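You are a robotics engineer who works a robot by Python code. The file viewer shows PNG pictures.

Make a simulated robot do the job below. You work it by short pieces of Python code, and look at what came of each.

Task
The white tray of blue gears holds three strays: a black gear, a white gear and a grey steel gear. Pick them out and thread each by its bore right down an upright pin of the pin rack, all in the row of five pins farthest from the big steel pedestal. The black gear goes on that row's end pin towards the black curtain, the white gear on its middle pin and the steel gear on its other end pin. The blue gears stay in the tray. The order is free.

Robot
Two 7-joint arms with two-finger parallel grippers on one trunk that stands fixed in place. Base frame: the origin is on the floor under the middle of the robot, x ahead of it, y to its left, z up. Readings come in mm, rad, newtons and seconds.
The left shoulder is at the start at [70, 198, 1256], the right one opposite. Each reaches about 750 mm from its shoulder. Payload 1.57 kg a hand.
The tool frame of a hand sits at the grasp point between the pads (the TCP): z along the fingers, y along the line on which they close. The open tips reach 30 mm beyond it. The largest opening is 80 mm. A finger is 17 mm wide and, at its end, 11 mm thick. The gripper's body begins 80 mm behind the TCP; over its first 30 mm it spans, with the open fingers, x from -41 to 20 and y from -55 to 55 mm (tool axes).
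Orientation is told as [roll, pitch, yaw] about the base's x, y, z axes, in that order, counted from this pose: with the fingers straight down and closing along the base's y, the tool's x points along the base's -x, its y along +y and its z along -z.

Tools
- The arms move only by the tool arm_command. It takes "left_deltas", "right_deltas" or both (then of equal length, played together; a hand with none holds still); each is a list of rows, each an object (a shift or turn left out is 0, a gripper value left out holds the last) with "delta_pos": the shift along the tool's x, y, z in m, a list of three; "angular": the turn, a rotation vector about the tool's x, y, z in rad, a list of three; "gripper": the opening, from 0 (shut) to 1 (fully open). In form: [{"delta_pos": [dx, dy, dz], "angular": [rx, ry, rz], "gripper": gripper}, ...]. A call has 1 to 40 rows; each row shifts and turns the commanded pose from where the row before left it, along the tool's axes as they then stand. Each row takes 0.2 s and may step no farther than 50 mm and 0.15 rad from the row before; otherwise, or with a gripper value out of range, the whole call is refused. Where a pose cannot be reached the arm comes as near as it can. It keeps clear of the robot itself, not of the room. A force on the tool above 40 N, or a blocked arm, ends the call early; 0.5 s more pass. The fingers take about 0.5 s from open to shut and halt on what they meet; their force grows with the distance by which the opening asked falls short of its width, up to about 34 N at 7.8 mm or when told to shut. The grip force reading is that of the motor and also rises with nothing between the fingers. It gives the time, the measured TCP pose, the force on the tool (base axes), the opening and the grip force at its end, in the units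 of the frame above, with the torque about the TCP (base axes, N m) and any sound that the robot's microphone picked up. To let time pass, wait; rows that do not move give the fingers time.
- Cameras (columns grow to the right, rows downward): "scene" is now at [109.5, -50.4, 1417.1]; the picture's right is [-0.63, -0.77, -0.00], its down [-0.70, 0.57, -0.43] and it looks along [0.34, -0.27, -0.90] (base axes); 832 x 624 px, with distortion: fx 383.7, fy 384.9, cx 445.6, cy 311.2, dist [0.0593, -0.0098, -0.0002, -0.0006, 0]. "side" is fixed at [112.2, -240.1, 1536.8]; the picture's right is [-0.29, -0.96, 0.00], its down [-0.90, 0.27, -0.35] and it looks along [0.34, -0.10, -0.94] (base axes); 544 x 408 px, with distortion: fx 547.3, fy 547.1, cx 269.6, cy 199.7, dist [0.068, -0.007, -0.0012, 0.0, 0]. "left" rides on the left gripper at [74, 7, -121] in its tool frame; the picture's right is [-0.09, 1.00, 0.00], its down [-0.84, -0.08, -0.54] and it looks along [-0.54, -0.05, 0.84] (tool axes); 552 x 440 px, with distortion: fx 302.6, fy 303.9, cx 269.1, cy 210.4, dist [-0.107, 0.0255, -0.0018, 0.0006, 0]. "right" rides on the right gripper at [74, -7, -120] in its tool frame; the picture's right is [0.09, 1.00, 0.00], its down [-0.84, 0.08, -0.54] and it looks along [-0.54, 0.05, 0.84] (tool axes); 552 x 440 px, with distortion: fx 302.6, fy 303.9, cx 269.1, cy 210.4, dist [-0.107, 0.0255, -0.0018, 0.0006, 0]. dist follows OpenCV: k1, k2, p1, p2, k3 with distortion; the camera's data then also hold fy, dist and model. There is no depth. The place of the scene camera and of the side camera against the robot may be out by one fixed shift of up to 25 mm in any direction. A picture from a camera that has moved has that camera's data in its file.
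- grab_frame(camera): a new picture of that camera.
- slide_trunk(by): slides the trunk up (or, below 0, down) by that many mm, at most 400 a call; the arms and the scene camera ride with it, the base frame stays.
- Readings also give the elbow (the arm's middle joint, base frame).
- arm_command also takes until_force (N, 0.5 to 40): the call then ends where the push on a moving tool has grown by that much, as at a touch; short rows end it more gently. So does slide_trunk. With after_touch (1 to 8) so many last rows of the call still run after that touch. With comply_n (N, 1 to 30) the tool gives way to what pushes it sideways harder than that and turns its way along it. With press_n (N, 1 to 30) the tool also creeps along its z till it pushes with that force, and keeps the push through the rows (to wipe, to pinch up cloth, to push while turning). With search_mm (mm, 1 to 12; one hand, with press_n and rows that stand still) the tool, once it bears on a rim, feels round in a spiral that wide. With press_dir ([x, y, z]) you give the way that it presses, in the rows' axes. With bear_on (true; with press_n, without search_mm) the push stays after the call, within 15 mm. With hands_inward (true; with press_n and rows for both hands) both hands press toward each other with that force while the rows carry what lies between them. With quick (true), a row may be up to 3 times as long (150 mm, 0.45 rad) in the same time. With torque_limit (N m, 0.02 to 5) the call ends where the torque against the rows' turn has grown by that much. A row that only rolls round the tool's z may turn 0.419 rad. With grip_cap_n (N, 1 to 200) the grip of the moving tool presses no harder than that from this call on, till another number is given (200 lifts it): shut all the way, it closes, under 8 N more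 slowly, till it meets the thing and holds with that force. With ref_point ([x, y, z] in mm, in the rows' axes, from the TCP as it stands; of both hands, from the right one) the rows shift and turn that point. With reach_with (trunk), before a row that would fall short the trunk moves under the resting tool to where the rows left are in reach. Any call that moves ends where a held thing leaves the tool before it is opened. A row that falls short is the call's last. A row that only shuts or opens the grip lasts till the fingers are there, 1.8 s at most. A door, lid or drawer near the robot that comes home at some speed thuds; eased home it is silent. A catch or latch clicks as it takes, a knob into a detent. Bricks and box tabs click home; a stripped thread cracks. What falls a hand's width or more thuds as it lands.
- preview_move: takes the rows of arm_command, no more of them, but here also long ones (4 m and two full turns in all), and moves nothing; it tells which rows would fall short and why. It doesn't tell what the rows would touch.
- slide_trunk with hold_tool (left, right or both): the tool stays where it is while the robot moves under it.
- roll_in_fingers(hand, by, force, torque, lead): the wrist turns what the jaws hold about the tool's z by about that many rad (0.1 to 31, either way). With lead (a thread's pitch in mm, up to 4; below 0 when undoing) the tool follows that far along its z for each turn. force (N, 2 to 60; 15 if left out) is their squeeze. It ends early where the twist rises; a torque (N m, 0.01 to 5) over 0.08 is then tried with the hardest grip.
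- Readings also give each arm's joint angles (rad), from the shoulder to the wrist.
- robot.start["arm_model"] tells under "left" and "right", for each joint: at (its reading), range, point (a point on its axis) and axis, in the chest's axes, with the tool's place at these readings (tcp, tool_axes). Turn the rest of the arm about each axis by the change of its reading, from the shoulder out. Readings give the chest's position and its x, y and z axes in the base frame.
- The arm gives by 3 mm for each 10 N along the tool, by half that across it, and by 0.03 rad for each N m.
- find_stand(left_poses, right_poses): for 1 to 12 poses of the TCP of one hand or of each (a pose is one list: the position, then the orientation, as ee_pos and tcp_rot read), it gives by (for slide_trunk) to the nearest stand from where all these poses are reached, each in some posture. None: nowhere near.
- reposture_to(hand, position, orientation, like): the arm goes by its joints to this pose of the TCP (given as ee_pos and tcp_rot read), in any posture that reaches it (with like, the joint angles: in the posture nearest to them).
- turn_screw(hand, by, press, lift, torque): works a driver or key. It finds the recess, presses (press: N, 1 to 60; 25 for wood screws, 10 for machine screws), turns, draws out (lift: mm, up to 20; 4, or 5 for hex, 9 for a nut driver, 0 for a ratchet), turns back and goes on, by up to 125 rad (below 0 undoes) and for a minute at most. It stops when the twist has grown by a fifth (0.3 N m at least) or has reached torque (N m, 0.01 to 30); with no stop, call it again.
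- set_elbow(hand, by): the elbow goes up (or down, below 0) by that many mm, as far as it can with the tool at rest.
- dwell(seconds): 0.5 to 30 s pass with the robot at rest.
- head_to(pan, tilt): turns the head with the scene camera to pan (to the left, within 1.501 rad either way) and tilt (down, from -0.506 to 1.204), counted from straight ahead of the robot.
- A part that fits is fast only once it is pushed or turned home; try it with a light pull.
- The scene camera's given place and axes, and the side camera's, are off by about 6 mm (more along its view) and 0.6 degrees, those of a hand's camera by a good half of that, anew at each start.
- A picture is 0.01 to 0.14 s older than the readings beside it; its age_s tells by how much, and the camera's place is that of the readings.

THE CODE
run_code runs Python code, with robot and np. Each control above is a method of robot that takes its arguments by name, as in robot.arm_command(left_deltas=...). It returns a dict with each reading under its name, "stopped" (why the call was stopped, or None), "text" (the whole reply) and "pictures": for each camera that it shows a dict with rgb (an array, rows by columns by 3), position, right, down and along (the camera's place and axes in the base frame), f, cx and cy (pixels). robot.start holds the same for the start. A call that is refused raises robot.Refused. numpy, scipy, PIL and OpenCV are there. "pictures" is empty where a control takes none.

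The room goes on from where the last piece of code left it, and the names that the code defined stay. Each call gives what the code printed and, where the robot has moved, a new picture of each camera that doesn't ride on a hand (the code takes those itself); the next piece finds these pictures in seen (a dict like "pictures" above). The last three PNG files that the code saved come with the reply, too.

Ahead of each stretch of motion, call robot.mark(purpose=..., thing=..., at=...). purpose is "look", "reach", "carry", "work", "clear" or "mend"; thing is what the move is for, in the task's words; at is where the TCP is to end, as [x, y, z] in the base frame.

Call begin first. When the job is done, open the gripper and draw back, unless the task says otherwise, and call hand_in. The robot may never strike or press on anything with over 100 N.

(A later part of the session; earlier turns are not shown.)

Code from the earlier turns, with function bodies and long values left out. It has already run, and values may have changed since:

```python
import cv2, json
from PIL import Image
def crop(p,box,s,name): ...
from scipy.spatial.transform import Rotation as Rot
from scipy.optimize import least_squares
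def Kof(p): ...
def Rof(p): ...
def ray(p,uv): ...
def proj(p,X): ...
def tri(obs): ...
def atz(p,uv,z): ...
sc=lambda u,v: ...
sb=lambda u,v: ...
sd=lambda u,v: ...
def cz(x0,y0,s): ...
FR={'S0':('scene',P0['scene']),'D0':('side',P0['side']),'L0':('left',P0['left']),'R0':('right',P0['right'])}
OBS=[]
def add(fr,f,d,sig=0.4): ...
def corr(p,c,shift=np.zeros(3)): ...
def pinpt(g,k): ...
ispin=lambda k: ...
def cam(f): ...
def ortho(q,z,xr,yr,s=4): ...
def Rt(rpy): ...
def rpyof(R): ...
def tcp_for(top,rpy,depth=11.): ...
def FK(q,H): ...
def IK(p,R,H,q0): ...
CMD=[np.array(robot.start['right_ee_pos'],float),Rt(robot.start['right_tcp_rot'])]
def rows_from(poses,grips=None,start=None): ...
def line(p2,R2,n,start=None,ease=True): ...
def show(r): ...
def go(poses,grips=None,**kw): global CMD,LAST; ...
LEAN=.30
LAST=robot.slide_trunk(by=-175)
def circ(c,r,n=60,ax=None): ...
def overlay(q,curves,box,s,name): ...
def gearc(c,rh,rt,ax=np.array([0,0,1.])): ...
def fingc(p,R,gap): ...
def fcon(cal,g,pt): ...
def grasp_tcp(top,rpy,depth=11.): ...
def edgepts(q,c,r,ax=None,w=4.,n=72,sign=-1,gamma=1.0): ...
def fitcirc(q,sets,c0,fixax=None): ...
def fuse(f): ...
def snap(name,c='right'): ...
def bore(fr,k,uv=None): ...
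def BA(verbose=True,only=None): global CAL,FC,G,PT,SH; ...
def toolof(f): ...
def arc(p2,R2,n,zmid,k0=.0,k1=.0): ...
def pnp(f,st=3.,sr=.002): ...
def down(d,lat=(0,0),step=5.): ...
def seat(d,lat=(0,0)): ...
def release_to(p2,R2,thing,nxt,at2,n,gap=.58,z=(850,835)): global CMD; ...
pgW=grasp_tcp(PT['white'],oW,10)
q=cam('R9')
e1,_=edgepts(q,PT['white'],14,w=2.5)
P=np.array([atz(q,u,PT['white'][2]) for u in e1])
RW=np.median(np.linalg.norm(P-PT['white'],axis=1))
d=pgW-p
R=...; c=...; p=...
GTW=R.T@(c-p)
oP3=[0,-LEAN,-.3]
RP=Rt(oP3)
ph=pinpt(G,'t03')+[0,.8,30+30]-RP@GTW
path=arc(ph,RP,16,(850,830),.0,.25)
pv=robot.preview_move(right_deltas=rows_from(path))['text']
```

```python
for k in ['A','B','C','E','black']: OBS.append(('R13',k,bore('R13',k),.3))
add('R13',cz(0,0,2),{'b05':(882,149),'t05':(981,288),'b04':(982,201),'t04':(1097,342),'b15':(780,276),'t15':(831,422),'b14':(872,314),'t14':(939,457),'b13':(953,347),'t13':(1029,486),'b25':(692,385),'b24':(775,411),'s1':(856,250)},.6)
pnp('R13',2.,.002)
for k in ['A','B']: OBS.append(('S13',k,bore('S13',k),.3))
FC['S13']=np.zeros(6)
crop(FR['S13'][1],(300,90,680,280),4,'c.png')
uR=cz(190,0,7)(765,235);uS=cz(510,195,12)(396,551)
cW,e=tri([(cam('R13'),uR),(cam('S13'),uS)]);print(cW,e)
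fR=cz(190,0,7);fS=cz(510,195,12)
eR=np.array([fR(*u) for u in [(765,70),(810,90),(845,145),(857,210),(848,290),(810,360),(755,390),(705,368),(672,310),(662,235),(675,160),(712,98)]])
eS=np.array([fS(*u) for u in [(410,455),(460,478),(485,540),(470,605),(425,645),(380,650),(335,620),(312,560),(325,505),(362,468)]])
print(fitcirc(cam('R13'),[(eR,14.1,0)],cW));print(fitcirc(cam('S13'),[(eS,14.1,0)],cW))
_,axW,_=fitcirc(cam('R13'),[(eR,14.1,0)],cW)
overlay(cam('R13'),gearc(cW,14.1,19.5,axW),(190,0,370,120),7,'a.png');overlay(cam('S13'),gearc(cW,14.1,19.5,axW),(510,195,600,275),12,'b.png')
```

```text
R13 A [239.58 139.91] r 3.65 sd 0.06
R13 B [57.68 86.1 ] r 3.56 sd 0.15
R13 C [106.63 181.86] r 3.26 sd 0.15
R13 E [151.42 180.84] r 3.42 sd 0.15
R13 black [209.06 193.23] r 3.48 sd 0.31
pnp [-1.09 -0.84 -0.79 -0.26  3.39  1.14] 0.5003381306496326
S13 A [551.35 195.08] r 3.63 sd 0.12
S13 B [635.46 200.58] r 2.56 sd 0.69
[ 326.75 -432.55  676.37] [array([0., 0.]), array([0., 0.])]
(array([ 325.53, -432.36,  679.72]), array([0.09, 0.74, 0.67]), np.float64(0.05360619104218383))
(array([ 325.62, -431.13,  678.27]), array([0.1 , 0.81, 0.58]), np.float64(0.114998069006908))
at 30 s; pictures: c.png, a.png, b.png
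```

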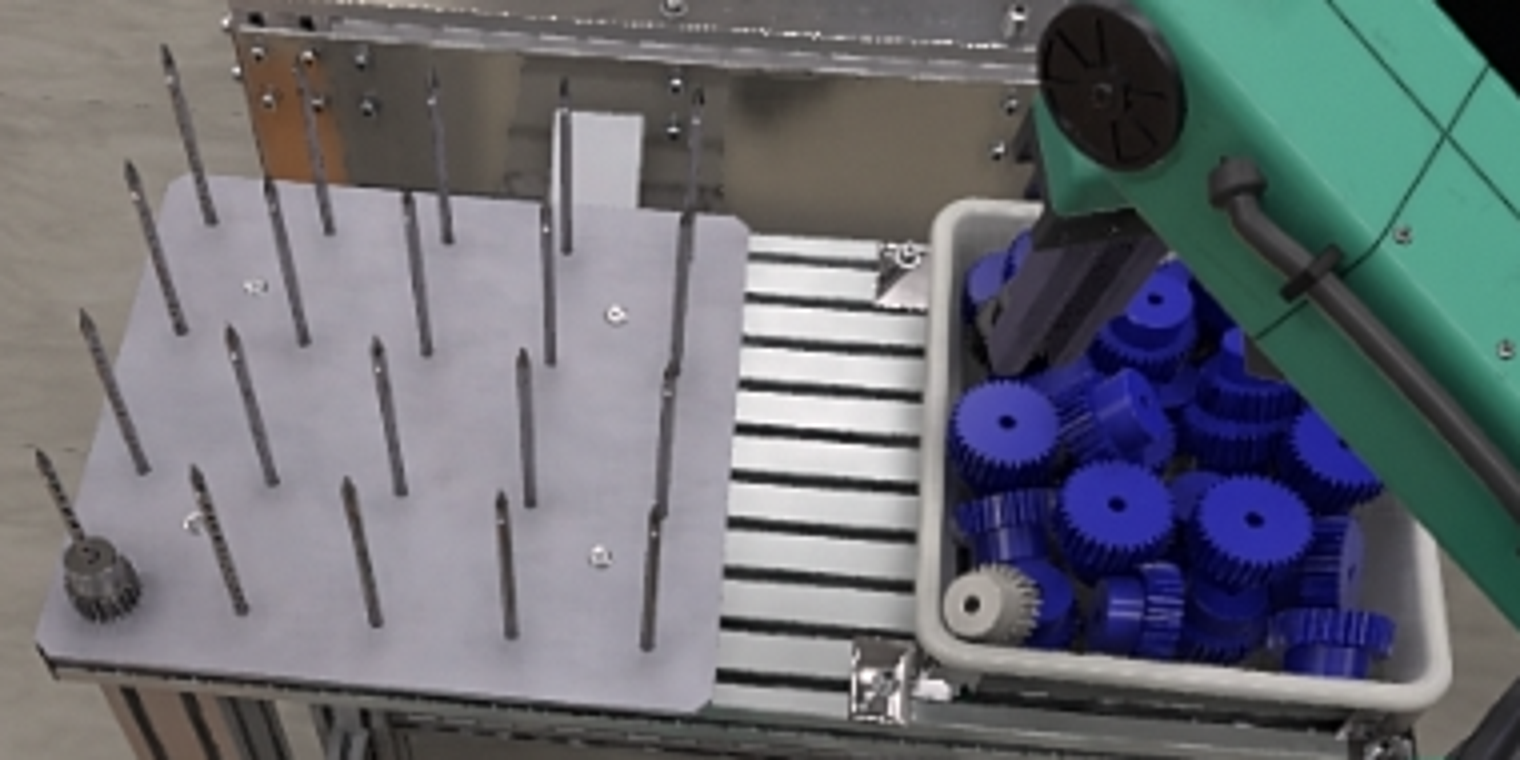

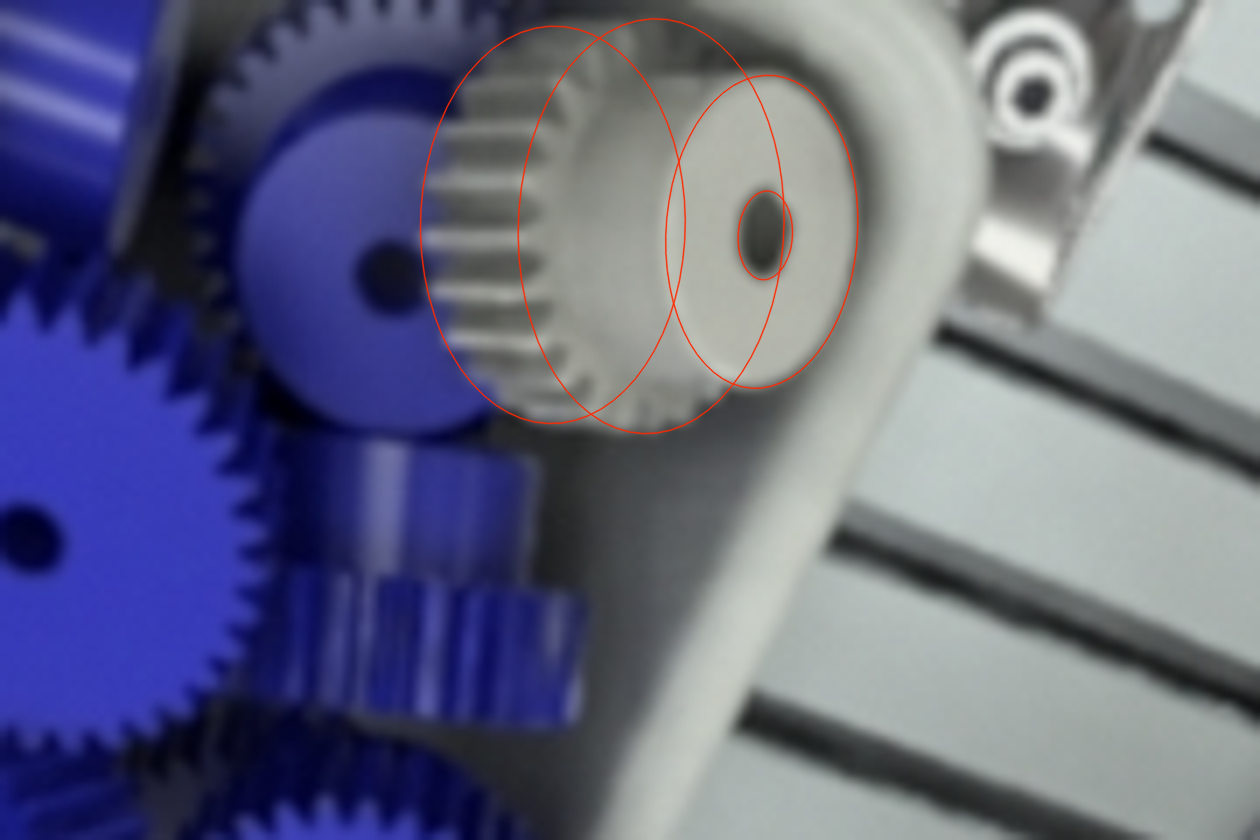

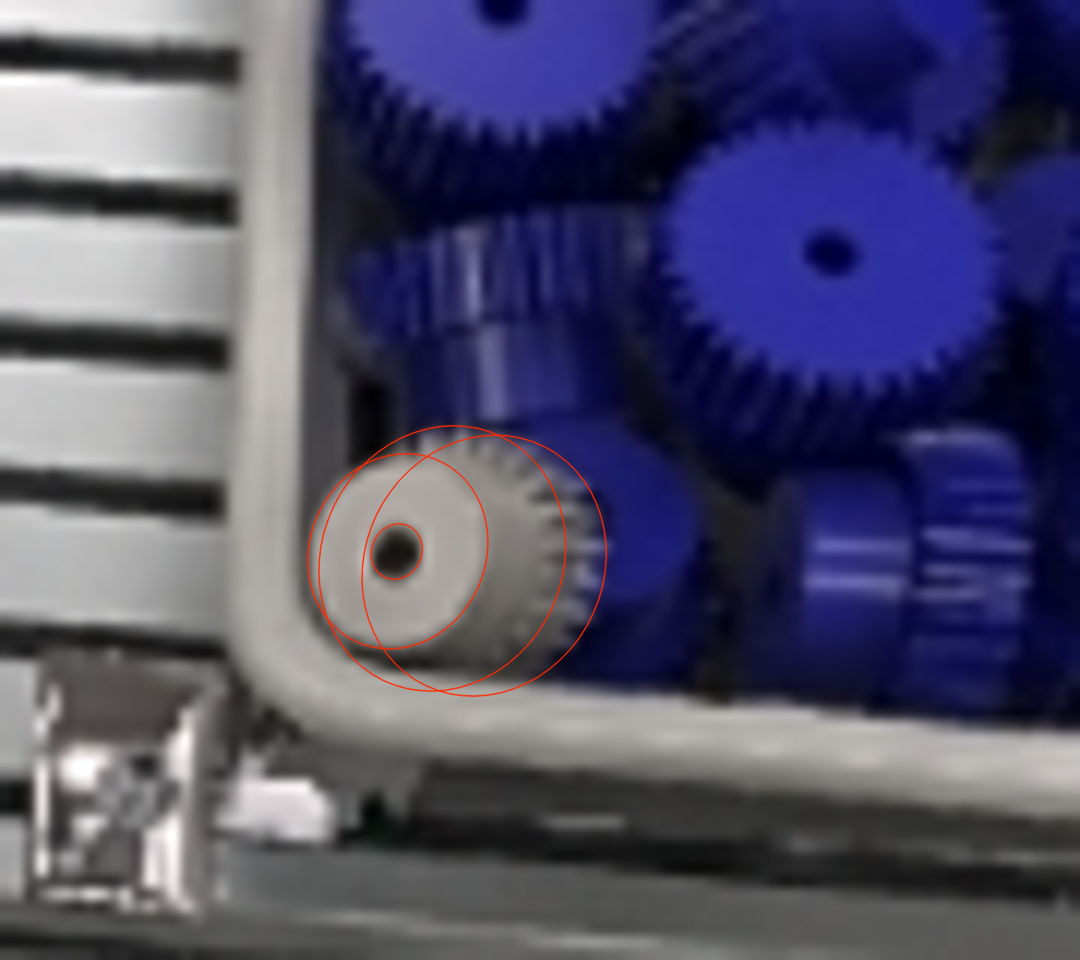

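```python
def ortho2(q,z,xr,yr,s=5,step=10):
    xs=np.arange(xr[1],xr[0],-1/s);ys=np.arange(yr[1],yr[0],-1/s)
    X,Y=np.meshgrid(xs,ys,indexing='ij')
    W=np.stack([X,Y,np.full_like(X,z)],-1)
    C=(W-q['position'])@Rof(q).T;x=C[...,0]/C[...,2];y=C[...,1]/C[...,2]
    k1,k2,p1,p2,k3=q['dist'];r2=x*x+y*y;f=1+k1*r2+k2*r2*r2
    u=(x*f+2*p1*x*y+p2*(r2+2*x*x))*q['f']+q['cx'];v=(y*f+p1*(r2+2*y*y)+2*p2*x*y)*q['fy']+q['cy']
    im=cv2.remap(q['rgb'],u.astype('f4'),v.astype('f4'),cv2.INTER_CUBIC)
    for gx in range(xr[0],xr[1],step):
        for gy in range(yr[0],yr[1],step):
            r=int((xr[1]-gx)*s);c=int((yr[1]-gy)*s);cv2.circle(im,(c,r),1,(255,0,0),-1)
            if gy==yr[1]-step and gx%20==0: cv2.putText(im,str(gx),(2,r+4),0,.45,(255,200,0),1)
            if gx==xr[1]-step and gy%20==0: cv2.putText(im,str(gy),(c-20,14),0,.45,(255,200,0),1)
    return im
xr,yr=(270,390),(-520,-400)
Image.fromarray(np.vstack([np.hstack([ortho2(cam(f),666,xr,yr) for f in ('R2','R13')]),np.hstack([ortho2(cam(f),666,xr,yr) for f in ('D0','S2')])])).save('a.png')
Image.fromarray(np.vstack([np.hstack([ortho2(cam(f),666,xr,yr) for f in ('R3','R10')]),np.hstack([ortho2(cam(f),666,xr,yr) for f in ('R9','R0')])])).save('b.png')
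for f in('R2','R13','D0','S2','R3','R10','R9','R0'): print(f,cam(f)['position'])
```

```text
R2 [ 175.79 -482.24  866.02]
R13 [ 251.91 -411.21  901.04]
D0 [ 121.77 -232.65 1536.98]
S2 [ 119.09  -40.73 1237.96]
R3 [ 175.4  -484.07  824.43]
R10 [ 218.04 -458.12  826.57]
R9 [ 219.36 -458.88  868.54]
R0 [ 131.86 -619.56 1044.46]
at 30 s; pictures: a.png, b.png
```

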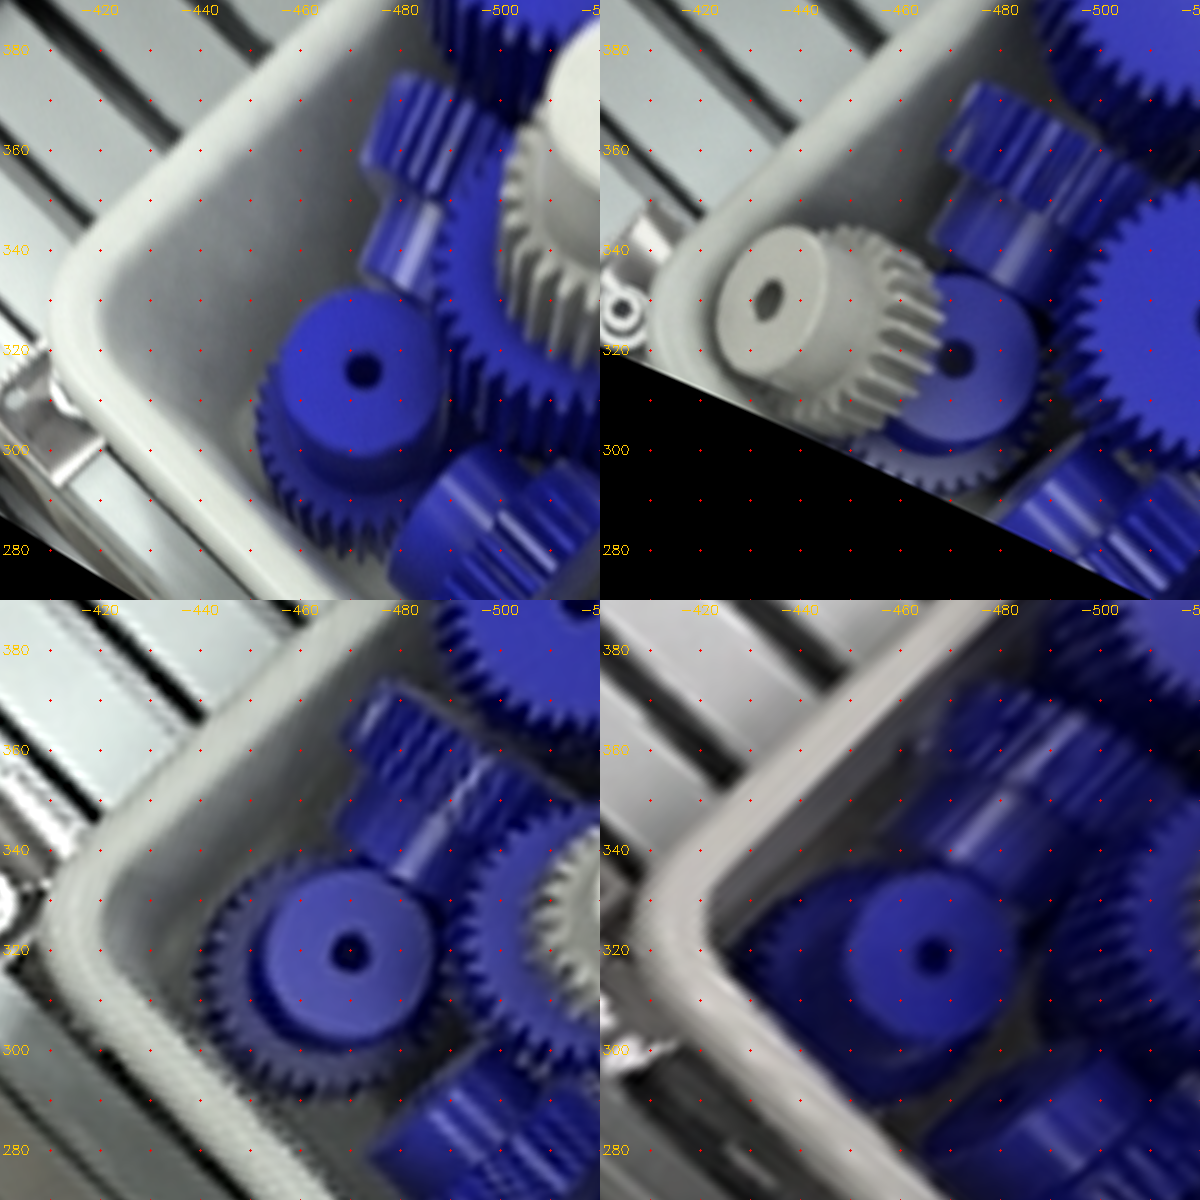

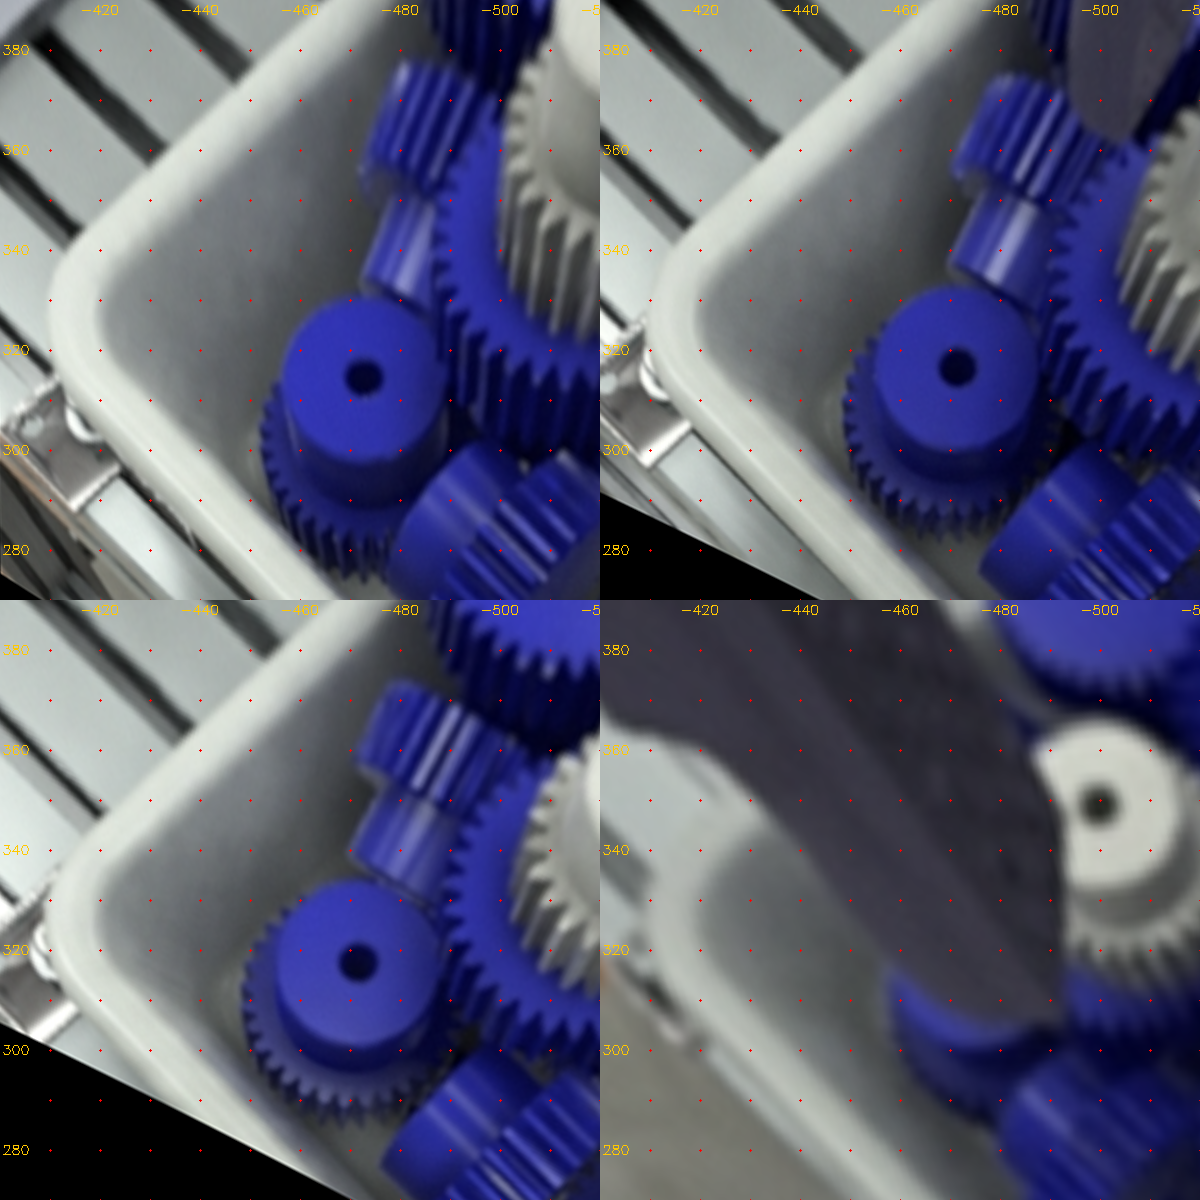

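```python
OBS[:]=[o for o in OBS if o[0]!='S13']
add('S13',cz(300,90,4),{'A':(1007,422),'E':(1156,299),'b02':(241,610),'b03':(376,623),'b04':(512,634),'b05':(647,646),'t02':(194,464),'t03':(347,476),'t04':(501,490),'b11':(143,470),'b12':(272,482),'b13':(401,492),'b14':(531,504),'s1':(600,557),'s2':(616,315)})
pnp('S13',1.,.002)
def fitgear(sets,c0,ax0,pts=()):
    # sets: (camera, pixel points, radius, depth under the hub's top)
    B=Rot.align_vectors([ax0],[[0,0,1]])[0].as_matrix()
    un=lambda x:(x[:3],B@np.r_[x[3:5],1]/np.linalg.norm(np.r_[x[3:5],1]))
    def f(x):
        c,ax=un(x);rr=[]
        for q,uv,r,h in sets:
            C=proj(q,circ(c-h*ax,r,241,ax))
            for u in uv:
                i=np.argmin(np.linalg.norm((C[1:]+C[:-1])/2-u,axis=1));t=C[i+1]-C[i];t/=np.linalg.norm(t);rr.append((u-C[i])@[t[1],-t[0]])
        for q,u in pts: rr+=list(2*(proj(q,c)-u))
        return np.array(rr)
    s=least_squares(f,np.r_[c0,0,0],loss='soft_l1',f_scale=.5,x_scale=[1,1,1,.03,.03]);print('rms',np.std(s.fun));return un(s.x)
tb=np.array([fR(*u) for u in [(458,85),(435,127),(423,182),(418,238),(427,291),(443,337),(468,377)]])
tt=np.array([fR(*u) for u in [(600,432),(640,433),(680,422)]])
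setsW=[(cam('R13'),eR,14.25,0),(cam('S13'),eS,14.25,0),(cam('R13'),tb,19.5,30),(cam('R13'),tt,19.5,15)];ptsW=[(cam('R13'),np.array(uR)),(cam('S13'),np.array(uS))]
cW,axW=fitgear(setsW,cW,axW,ptsW);print(cW,axW.round(3).tolist(),np.degrees(np.arccos(axW[2])))
def mendgrasp(cW,axW,th=.2,se=5.5,zb=25.):
    o=[0,th,float(np.arctan2(axW[1],axW[0]))];R=Rt(o)
    E=cW-(15+se)*axW;zE=zb+(15-se)*(axW@R[:,2])
    return E-R@np.array([-8.5,0,zE]),R,o
pm,Rm,om=mendgrasp(cW,axW);print(pm,om,'tip',pm+30*Rm[:,2])
lean2=np.arccos(axW[2])-.2;GT2=Rm.T@(cW-pm);print(lean2,GT2)
for yaw in(-.2,-.45):
    R3=Rt([0,-lean2,yaw]);R2_=Rt([0,-lean2,.4])
    poses=[(pm-45*Rm[:,2],Rm),(pm,Rm),(pm+[0,-10,60],Rm),(np.array([350,-490,780])-R2_@GT2,R2_),(pinpt(G,'t03')+[0,0,55]-R3@GT2,R3),(pinpt(G,'b03')+[0,0,40]-R3@GT2,R3)]
    print(robot.preview_move(right_deltas=rows_from(poses))['text'])
    q=np.array(LAST['right_joint angles'])
    for p_,R_ in poses:
        q,e=IK(p_,R_,1081,q);J=FK(q,1081)[2];print(p_,q,round(e,1),'elbow',J[3],'wrist',J[5])
```

```text
pnp [-4.15 -0.65  0.77 -0.93  9.46  1.2 ] 1.2678441697337852
rms 3.021864830076565
[ 327.36 -432.88  674.52] [0.095, 0.737, 0.67] 47.955376003450326
[ 324.78 -452.82  679.5 ] [0, 0.2, 1.4425361103943017] tip [ 324.02 -458.73  650.09]
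0.6369792052920877 [-20.69  -0.     0.88]
every row is in reach
[ 325.93 -443.95  723.6 ] [-0.64  1.24  0.21  2.05  0.94 -1.41 -1.  ] 0.0 elbow [  46.53 -435.8  1005.62] wrist [ 331.24 -402.54  929.41]
[ 324.78 -452.82  679.5 ] [-0.47  1.19 -0.04  1.92  0.86 -1.32 -1.03] 0.0 elbow [  52.28 -429.49  986.88] wrist [ 330.1  -411.41  885.31]
[ 324.78 -462.82  739.5 ] [-0.59  1.13  0.29  2.03  0.91 -1.53 -1.13] 0.0 elbow [  36.26 -426.71  984.47] wrist [ 330.12 -421.41  945.3 ]
[ 334.19 -496.68  768.4 ] [-0.51  0.61  0.85  1.88  1.28 -1.41 -0.82] 0.0 elbow [  -8.83 -357.14  904.39] wrist [ 219.15 -545.28  937.23]
[ 498.82 -234.61  777.24] [ 0.04 -0.03 -0.13  1.99 -0.21 -1.43  0.29] 0.0 elbow [ 108.76 -187.4   833.65] wrist [ 376.35 -209.74  946.01]
[ 498.82 -234.61  660.65] [-0.05 -0.02 -0.12  1.66 -0.25 -1.02  0.38] 0.0 elbow [  86.18 -188.95  831.09] wrist [ 376.34 -209.72  829.41]
every row is in reach
[ 325.93 -443.95  723.6 ] [-0.64  1.24  0.21  2.05  0.94 -1.41 -1.  ] 0.0 elbow [  46.53 -435.8  1005.62] wrist [ 331.24 -402.54  929.41]
[ 324.78 -452.82  679.5 ] [-0.47  1.19 -0.04  1.92  0.86 -1.32 -1.03] 0.0 elbow [  52.28 -429.49  986.88] wrist [ 330.1  -411.41  885.31]
[ 324.78 -462.82  739.5 ] [-0.59  1.13  0.29  2.03  0.91 -1.53 -1.13] 0.0 elbow [  36.26 -426.71  984.47] wrist [ 330.12 -421.41  945.3 ]
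[ 334.19 -496.68  768.4 ] [-0.51  0.61  0.85  1.88  1.28 -1.41 -0.82] 0.0 elbow [  -8.83 -357.14  904.39] wrist [ 219.15 -545.28  937.23]
[ 500.18 -230.56  777.24] [ 0.09 -0.07 -0.2   1.89 -0.42 -1.46  0.58] 0.0 elbow [ 119.15 -173.89  836.42] wrist [ 387.66 -176.16  946.  ]
[ 500.18 -230.56  660.65] [ 0.   -0.04 -0.2   1.56 -0.46 -1.08  0.75] 0.0 elbow [  97.89 -181.99  832.46] wrist [ 387.64 -176.15  829.39]
at 30 s; pictures: scene, side
```

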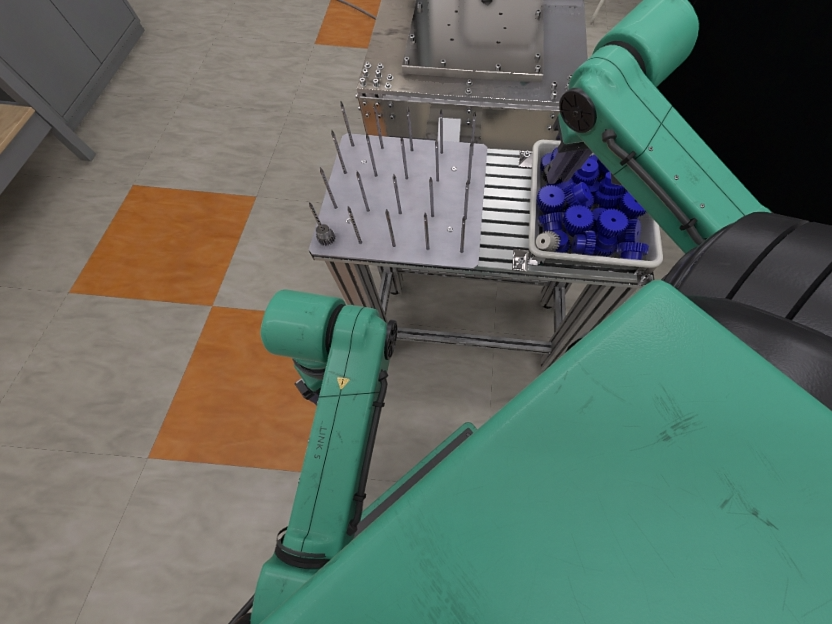

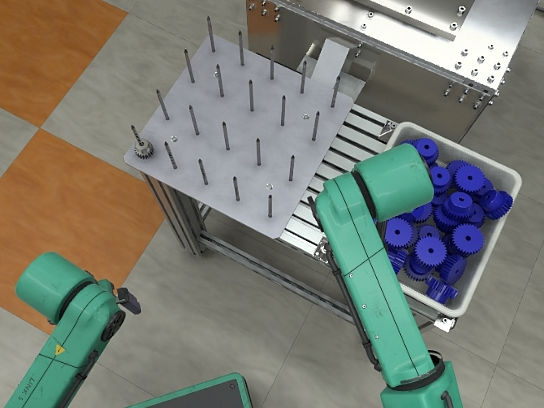

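```python
def pnp(f,st=3.,sr=.002):
    c,p=FR[f];ob=[o for o in OBS if o[0]==f and (ispin(o[1]) or o[1] in PT)];X=[pinpt(G,o[1]) if ispin(o[1]) else PT[o[1]] for o in ob]
    sc_=np.r_[1,1,1,.001,.001,.001];sh=SH if c in('scene','side') else np.zeros(3)
    def res(x): return np.r_[((proj(corr(p,CAL[c]+x*sc_,sh),X)-np.array([o[2] for o in ob]))/np.array([o[3] for o in ob])[:,None]).ravel(),x[:3]/st,x[3:]*.001/sr]
    s=least_squares(res,np.zeros(6),loss='soft_l1',f_scale=2.5);FC[f]=s.x*sc_;print('pnp',f,s.x,np.sqrt(np.mean(s.fun**2)))
pnp('S13',1.,.002)
setsW=[(cam('R13'),eR,14.25,0),(cam('S13'),eS,14.25,0),(cam('R13'),tb,19.5,30),(cam('R13'),tt,19.5,15)];ptsW=[(cam('R13'),np.array(uR)),(cam('S13'),np.array(uS))]
cW,axW=fitgear(setsW,cW,axW,ptsW);print(cW,axW.round(3).tolist(),np.degrees(np.arccos(axW[2])))
pm,Rm,om=mendgrasp(cW,axW);print(pm,om,'tip',pm+30*Rm[:,2])
if np.linalg.norm(cW-[326.5,-432.5,677])<3:
    robot.mark(purpose='mend',thing='white gear',at=[float(v) for v in pm])
    n=19
    go(line(pm-48*Rm[:,2],Rm,n),list(np.linspace(.25,.56,4))+[.56]*(n-4))
    snap('R14');snap('S14','scene')
    crop(FR['R14'][1],(0,0,552,440),2,'a.png');overlay(cam('R14'),gearc(cW,14.25,19.5,axW),(190,100,370,240),7,'b.png')
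```

```text
pnp S13 [ 0.11 -0.3   0.03 -0.75  0.15 -0.91] 0.4183761744137775
rms 0.31932164480224756
[ 326.49 -432.57  677.05] [0.095, 0.731, 0.676] 47.49695412452972
[ 323.9  -452.41  681.86] [0, 0.2, 1.4411116735090101] tip [ 323.13 -458.32  652.46]
cmd [ 325.14 -442.95  728.9 ] [0.0, 0.2, 1.441]
t 34.5 stopped None pos [324.6, -443.8, 728.7] rot [-0.001, 0.199, 1.443] F [-0.9, 0.3, 0.0] T [-0.03, -0.01, 0.0] gap 45.1 grip 0.1 q [-0.696, 1.234, 0.278, 2.091, 0.939, -1.436, -0.995] chest [2.8, -2.7, 1080.6]
at 34 s; pictures: scene, side, a.png, b.png
```

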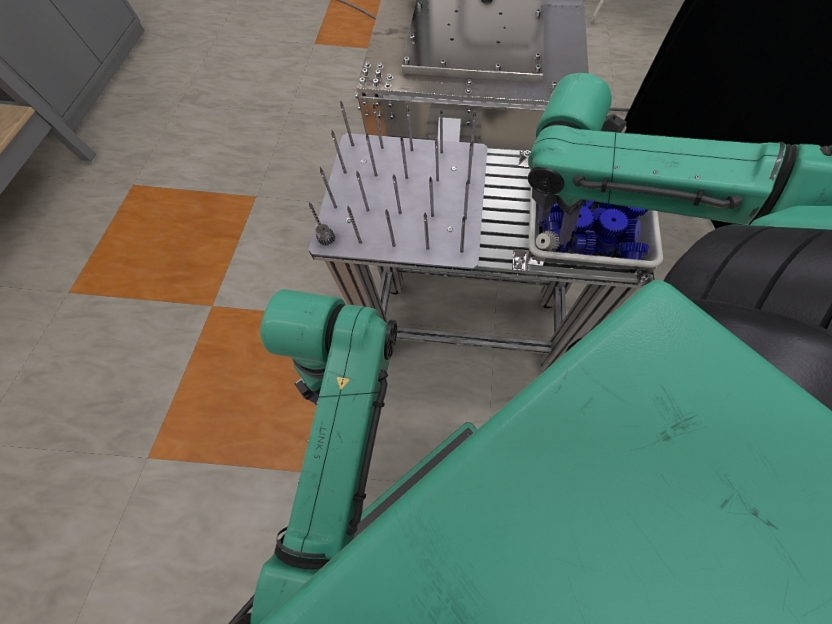

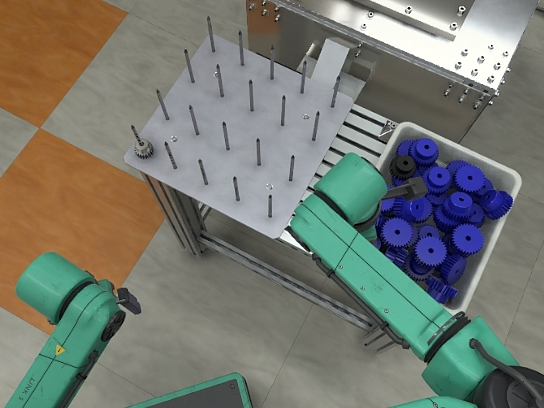

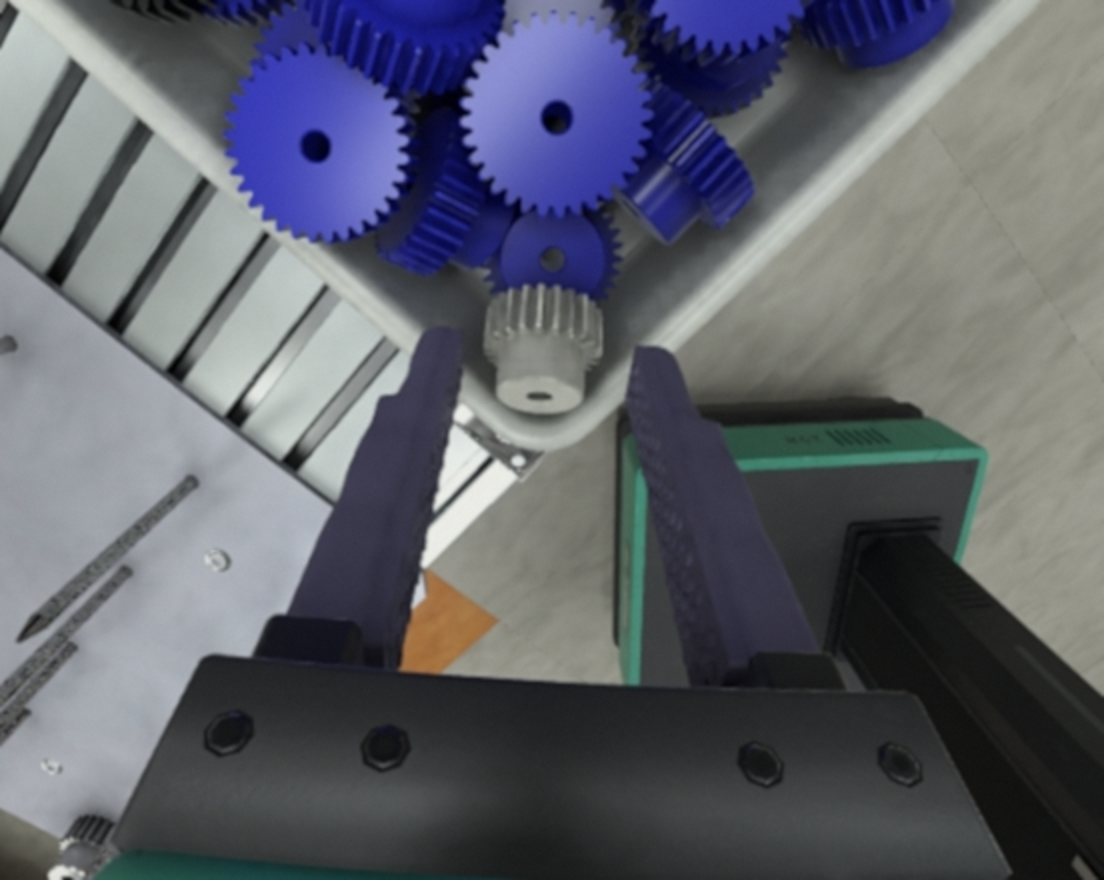

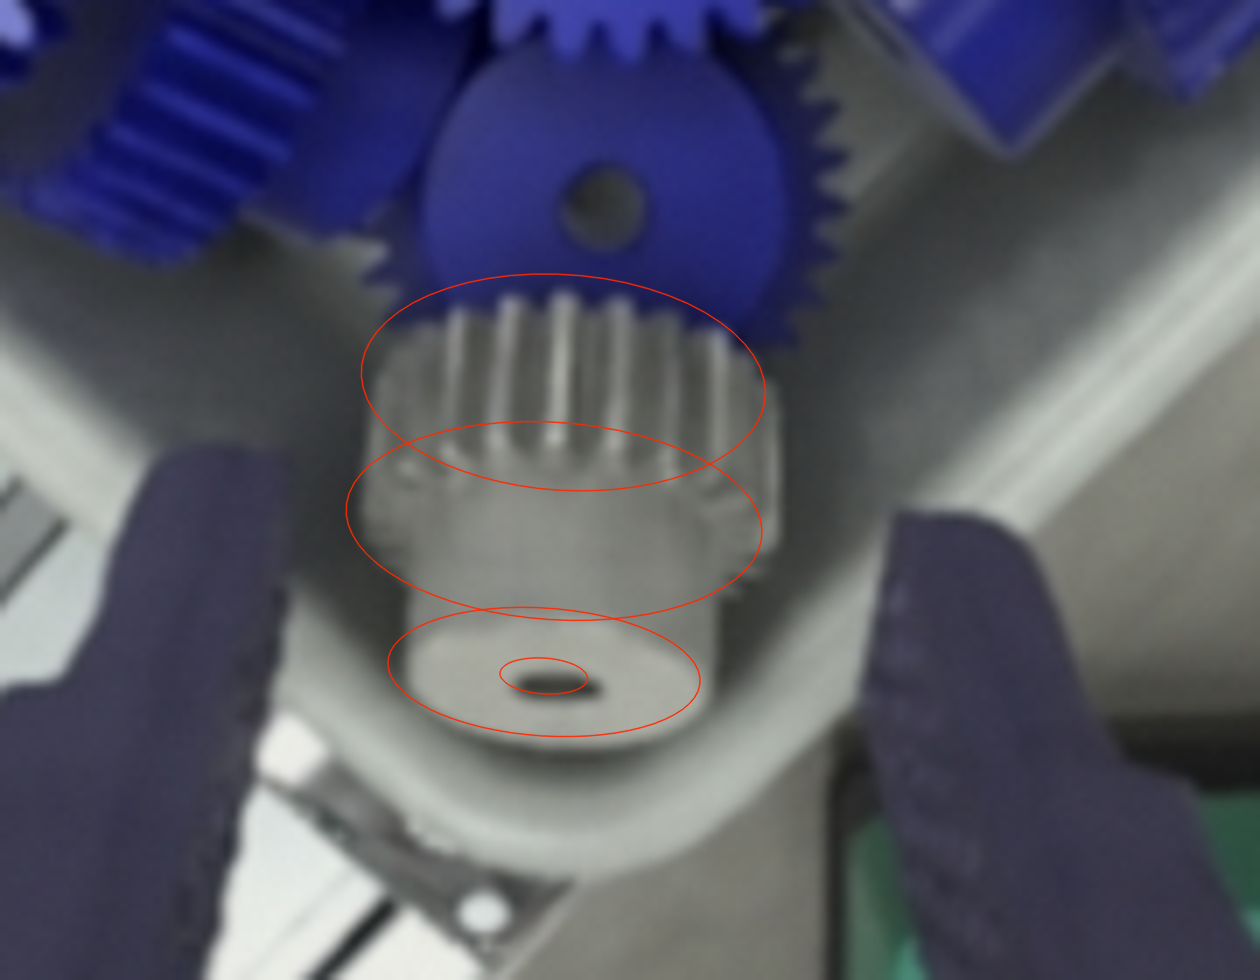

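```python
f7=cz(190,100,7)
add('R14',f7,{'F':(605,208)},.3)
add('R14',cz(0,0,2),{'A':(315.5,146),'b05':(192,483),'t05':(17,642),'s1':(217,559),'b04':(126,572),'b03':(72,649),'b15':(9,344),'s3':(51,766)},.5)
pnp('R14',2.,.002)
p,R=toolof('R14');print(p,CMD[0],rpyof(R).round(3).tolist())
tb2=np.array([f7(*u) for u in [(425,322),(460,305),(513,292),(565,288),(621,296),(673,311),(720,331)]])
eh2=np.array([f7(*u) for u in [(405,668),(715,688),(560,746),(480,732),(650,737)]])
setsW2=setsW+[(cam('R14'),tb2,19.5,30),(cam('R14'),eh2,14.25,0)];ptsW2=ptsW+[(cam('R14'),np.array(f7(558,688)))]
cW,axW=fitgear(setsW2,cW,axW,ptsW2);print(cW,axW.round(3).tolist(),np.degrees(np.arccos(axW[2])))
pm,Rm,om=mendgrasp(cW,axW);print(pm,om,'tip',pm+30*Rm[:,2])
def fingsec(p,R,gap,z=None,zt=30):
    out=[]
    for s in(1,-1):
        P=p+np.array([[8.5,s*gap/2,zt],[8.5,s*(gap/2+11),zt],[-8.5,s*(gap/2+11),zt],[-8.5,s*gap/2,zt],[8.5,s*gap/2,zt]])@R.T
        if z is not None: P=P+np.outer((z-P[:,2])/R[2,2],R[:,2])
        out.append(P)
    return out
overlay(cam('R14'),gearc(cW,14.25,19.5,axW)+fingsec(pm,Rm,45,670),(190,100,370,240),7,'a.png')
overlay(cam('R14'),fingsec(pm,Rm,45),(190,100,370,240),7,'b.png')
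Image.fromarray(np.vstack([np.hstack([ortho2(cam(f),670,xr,yr) for f in ('R2','R14')]),np.hstack([ortho2(cam(f),670,xr,yr) for f in ('D0','S2')])])).save('c.png')
```

```text
pnp R14 [ 17.86  -2.86   9.13 -12.43  -8.24 286.41] 67.58916797139565
[ 304.79 -443.52  718.94] [ 325.14 -442.95  728.9 ] [-0.098, 0.211, 1.693]
rms 9.901241373394967
[ 325.16 -432.05  679.77] [0.073, 0.738, 0.671] 47.858384450622474
[ 323.17 -452.03  684.72] [0, 0.2, 1.4715826374961845] tip [ 322.58 -457.96  655.31]
at 34 s; pictures: a.png, b.png, c.png
```

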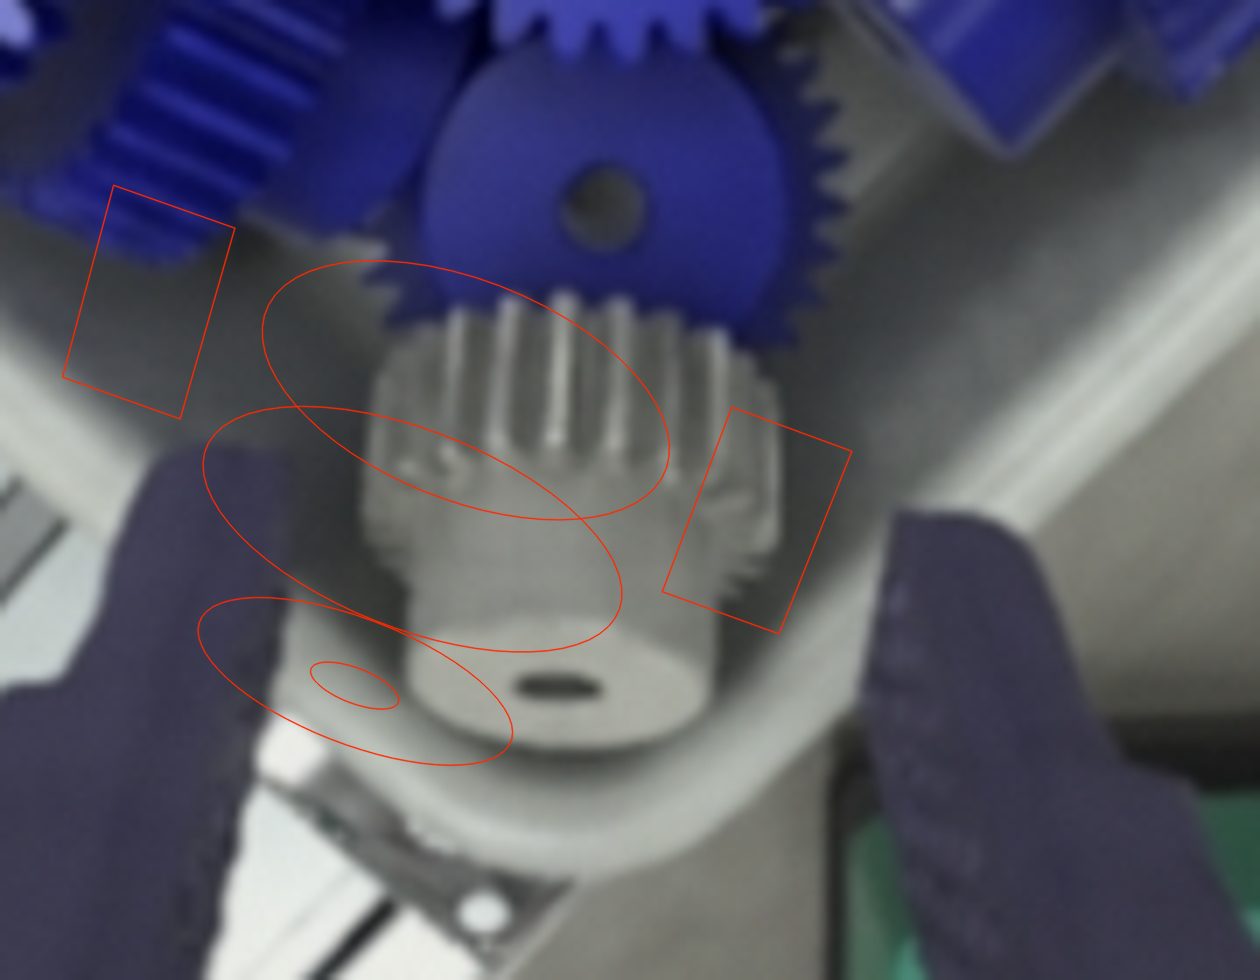

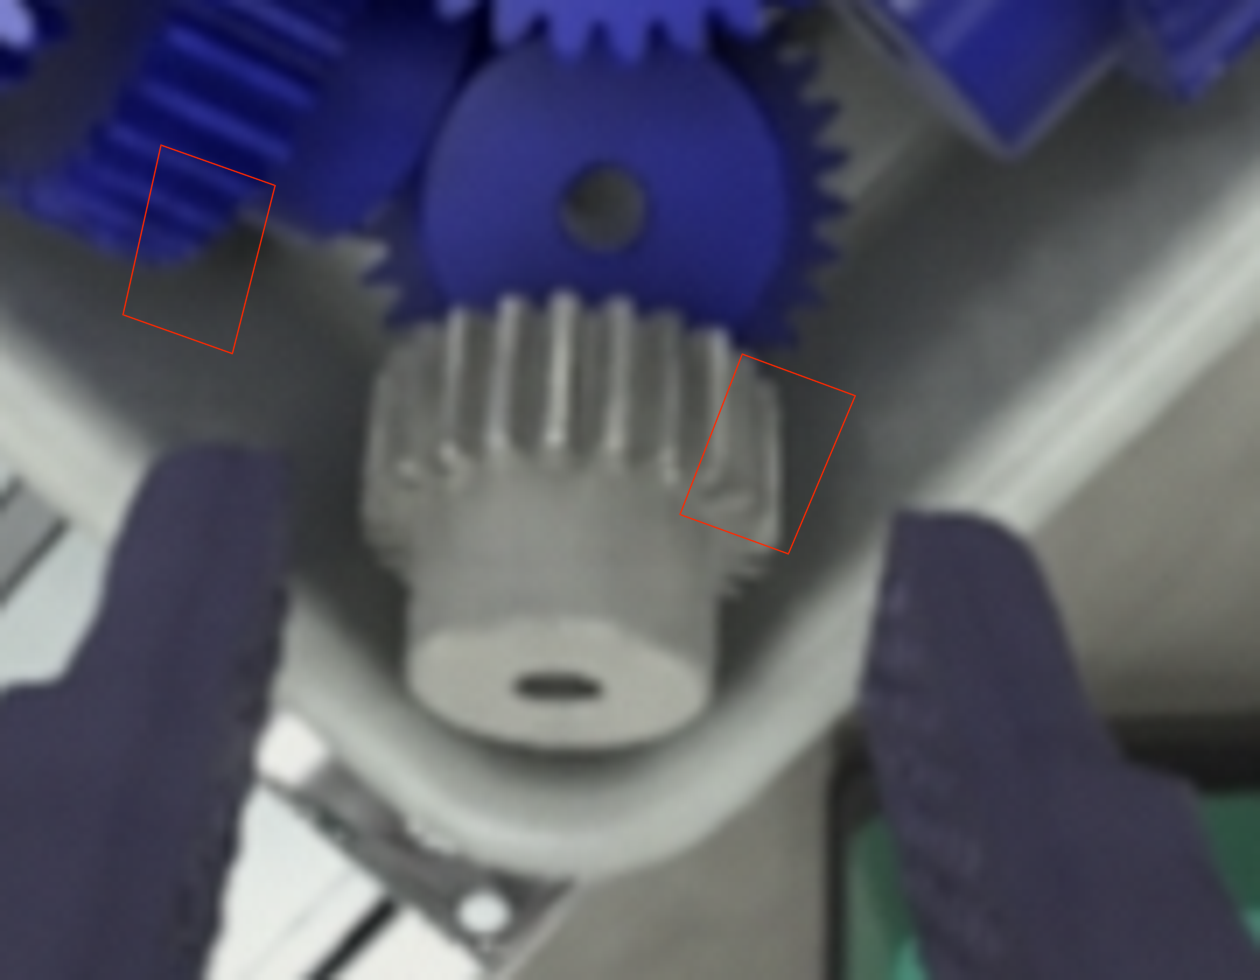

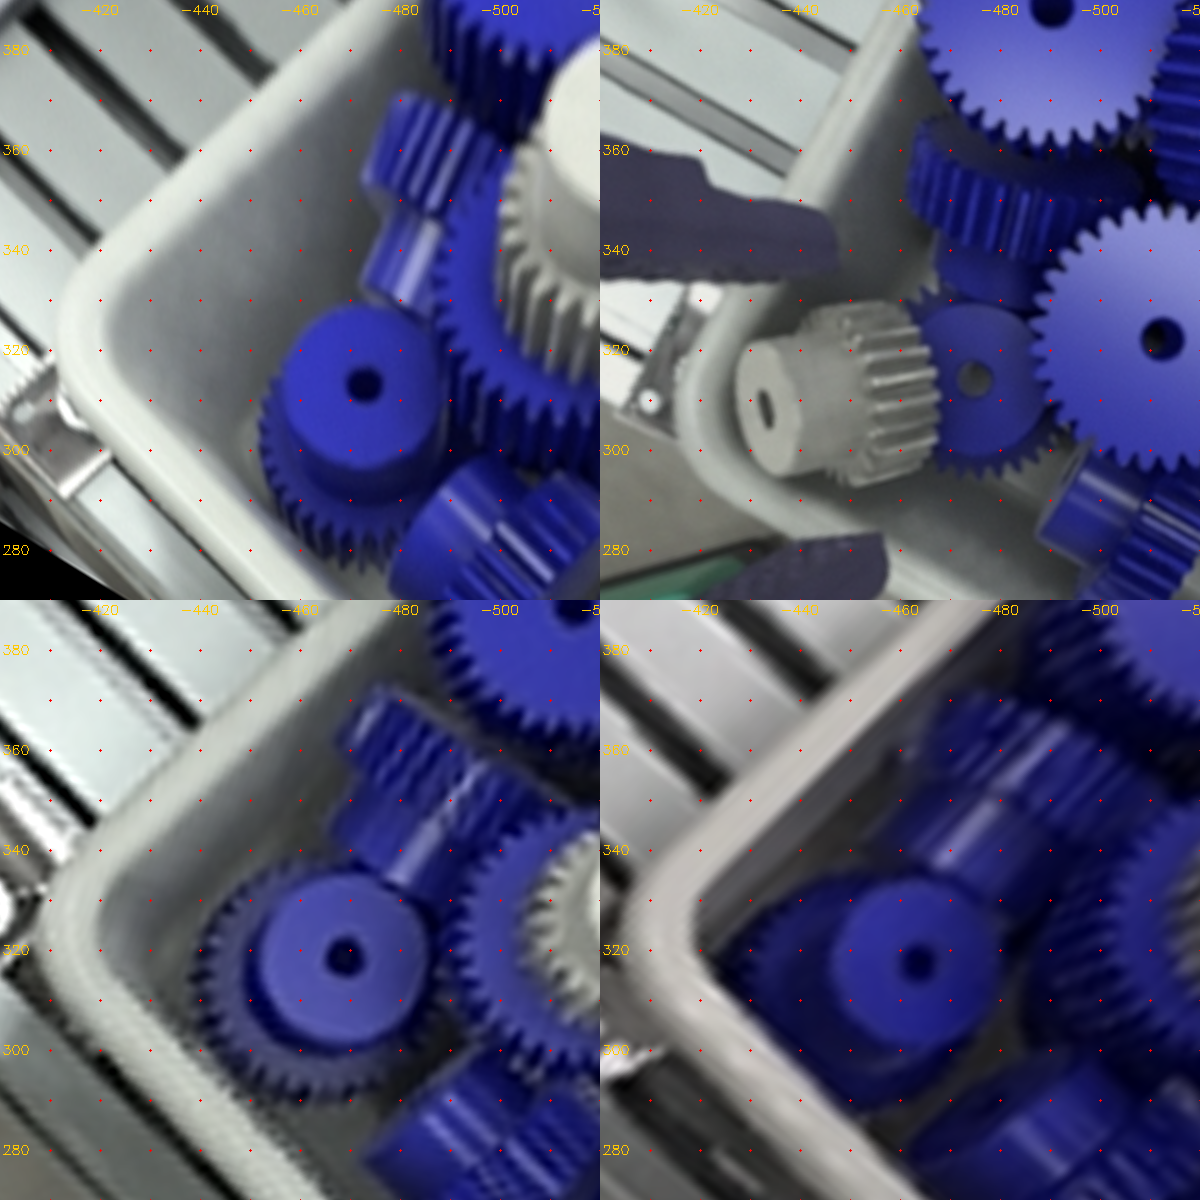

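```python
def addauto(fr,f,uvs,sig=.5,tol=7):
    q=cam(fr);allp={k:v for k,v in PT.items() if k not in('steel','white')}
    allp.update({a+'%d%d'%(r,c):pinpt(G,a+'%d%d'%(r,c)) for a in'bt' for r in range(4) for c in range(1,6)})
    ks=[k for k in allp if (allp[k]-q['position'])@q['along']/np.linalg.norm(allp[k]-q['position'])>.55];U=proj(q,[allp[k] for k in ks])
    for uv in uvs:
        u=np.array(f(*uv));d=np.linalg.norm(U-u,axis=1);i=np.argmin(d);print(ks[i],(U[i]-u).round(1),end='; ')
        if d[i]<tol: OBS.append((fr,ks[i],u,sig))
    print()
OBS[:]=[o for o in OBS if o[0]!='R14'];FC['R14']=np.zeros(6)
addauto('R14',f7,[(605,208)],.3)
addauto('R14',cz(0,0,2),[(315.5,146),(192,483),(17,642),(217,559),(126,572),(72,649),(9,344),(51,766)])
pnp('R14',2.,.002)
p,R=toolof('R14');print(p,CMD[0],rpyof(R).round(3).tolist())
setsW2=setsW+[(cam('R14'),tb2,19.5,30),(cam('R14'),eh2,14.25,0)];ptsW2=ptsW+[(cam('R14'),np.array(f7(558,688)))]
cW,axW=fitgear(setsW2,cW,axW,ptsW2);print(cW,axW.round(3).tolist(),np.degrees(np.arccos(axW[2])))
pm,Rm,om=mendgrasp(cW,axW);print(pm,om,'tip',pm+30*Rm[:,2])
overlay(cam('R14'),gearc(cW,14.25,19.5,axW)+fingsec(pm,Rm,45,668),(190,100,370,240),7,'a.png')
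overlay(cam('R14'),fingsec(pm,Rm,45),(190,100,370,240),7,'b.png')
Image.fromarray(np.vstack([np.hstack([ortho2(cam(f),668,xr,yr) for f in ('R2','R14')]),np.hstack([ortho2(cam(f),668,xr,yr) for f in ('D0','S2')])])).save('c.png')
```

```text
F [-3.3 -0.3]; 
A [-2.7 -2.3]; b15 [-2.3 -1.9]; t15 [-2.8 -1.6]; s1 [-2.1 -0.7]; b14 [-2.  -1.6]; b13 [-2.  -2.5]; b25 [-2.5 -2.1]; s3 [-0.9 -1.9]; 
pnp R14 [-1.94 -0.17  0.36 -2.47  0.69 -2.57] 1.0900884928646895
[ 325.8 -443.1  728.4] [ 325.14 -442.95  728.9 ] [0.0, 0.203, 1.441]
rms 0.6148073748103277
[ 326.5  -432.33  677.57] [0.105, 0.732, 0.673] 47.668607489300605
[ 323.65 -452.16  682.44] [0, 0.2, 1.42824364605664] tip [ 322.8  -458.06  653.04]
at 34 s; pictures: a.png, b.png, c.png
```

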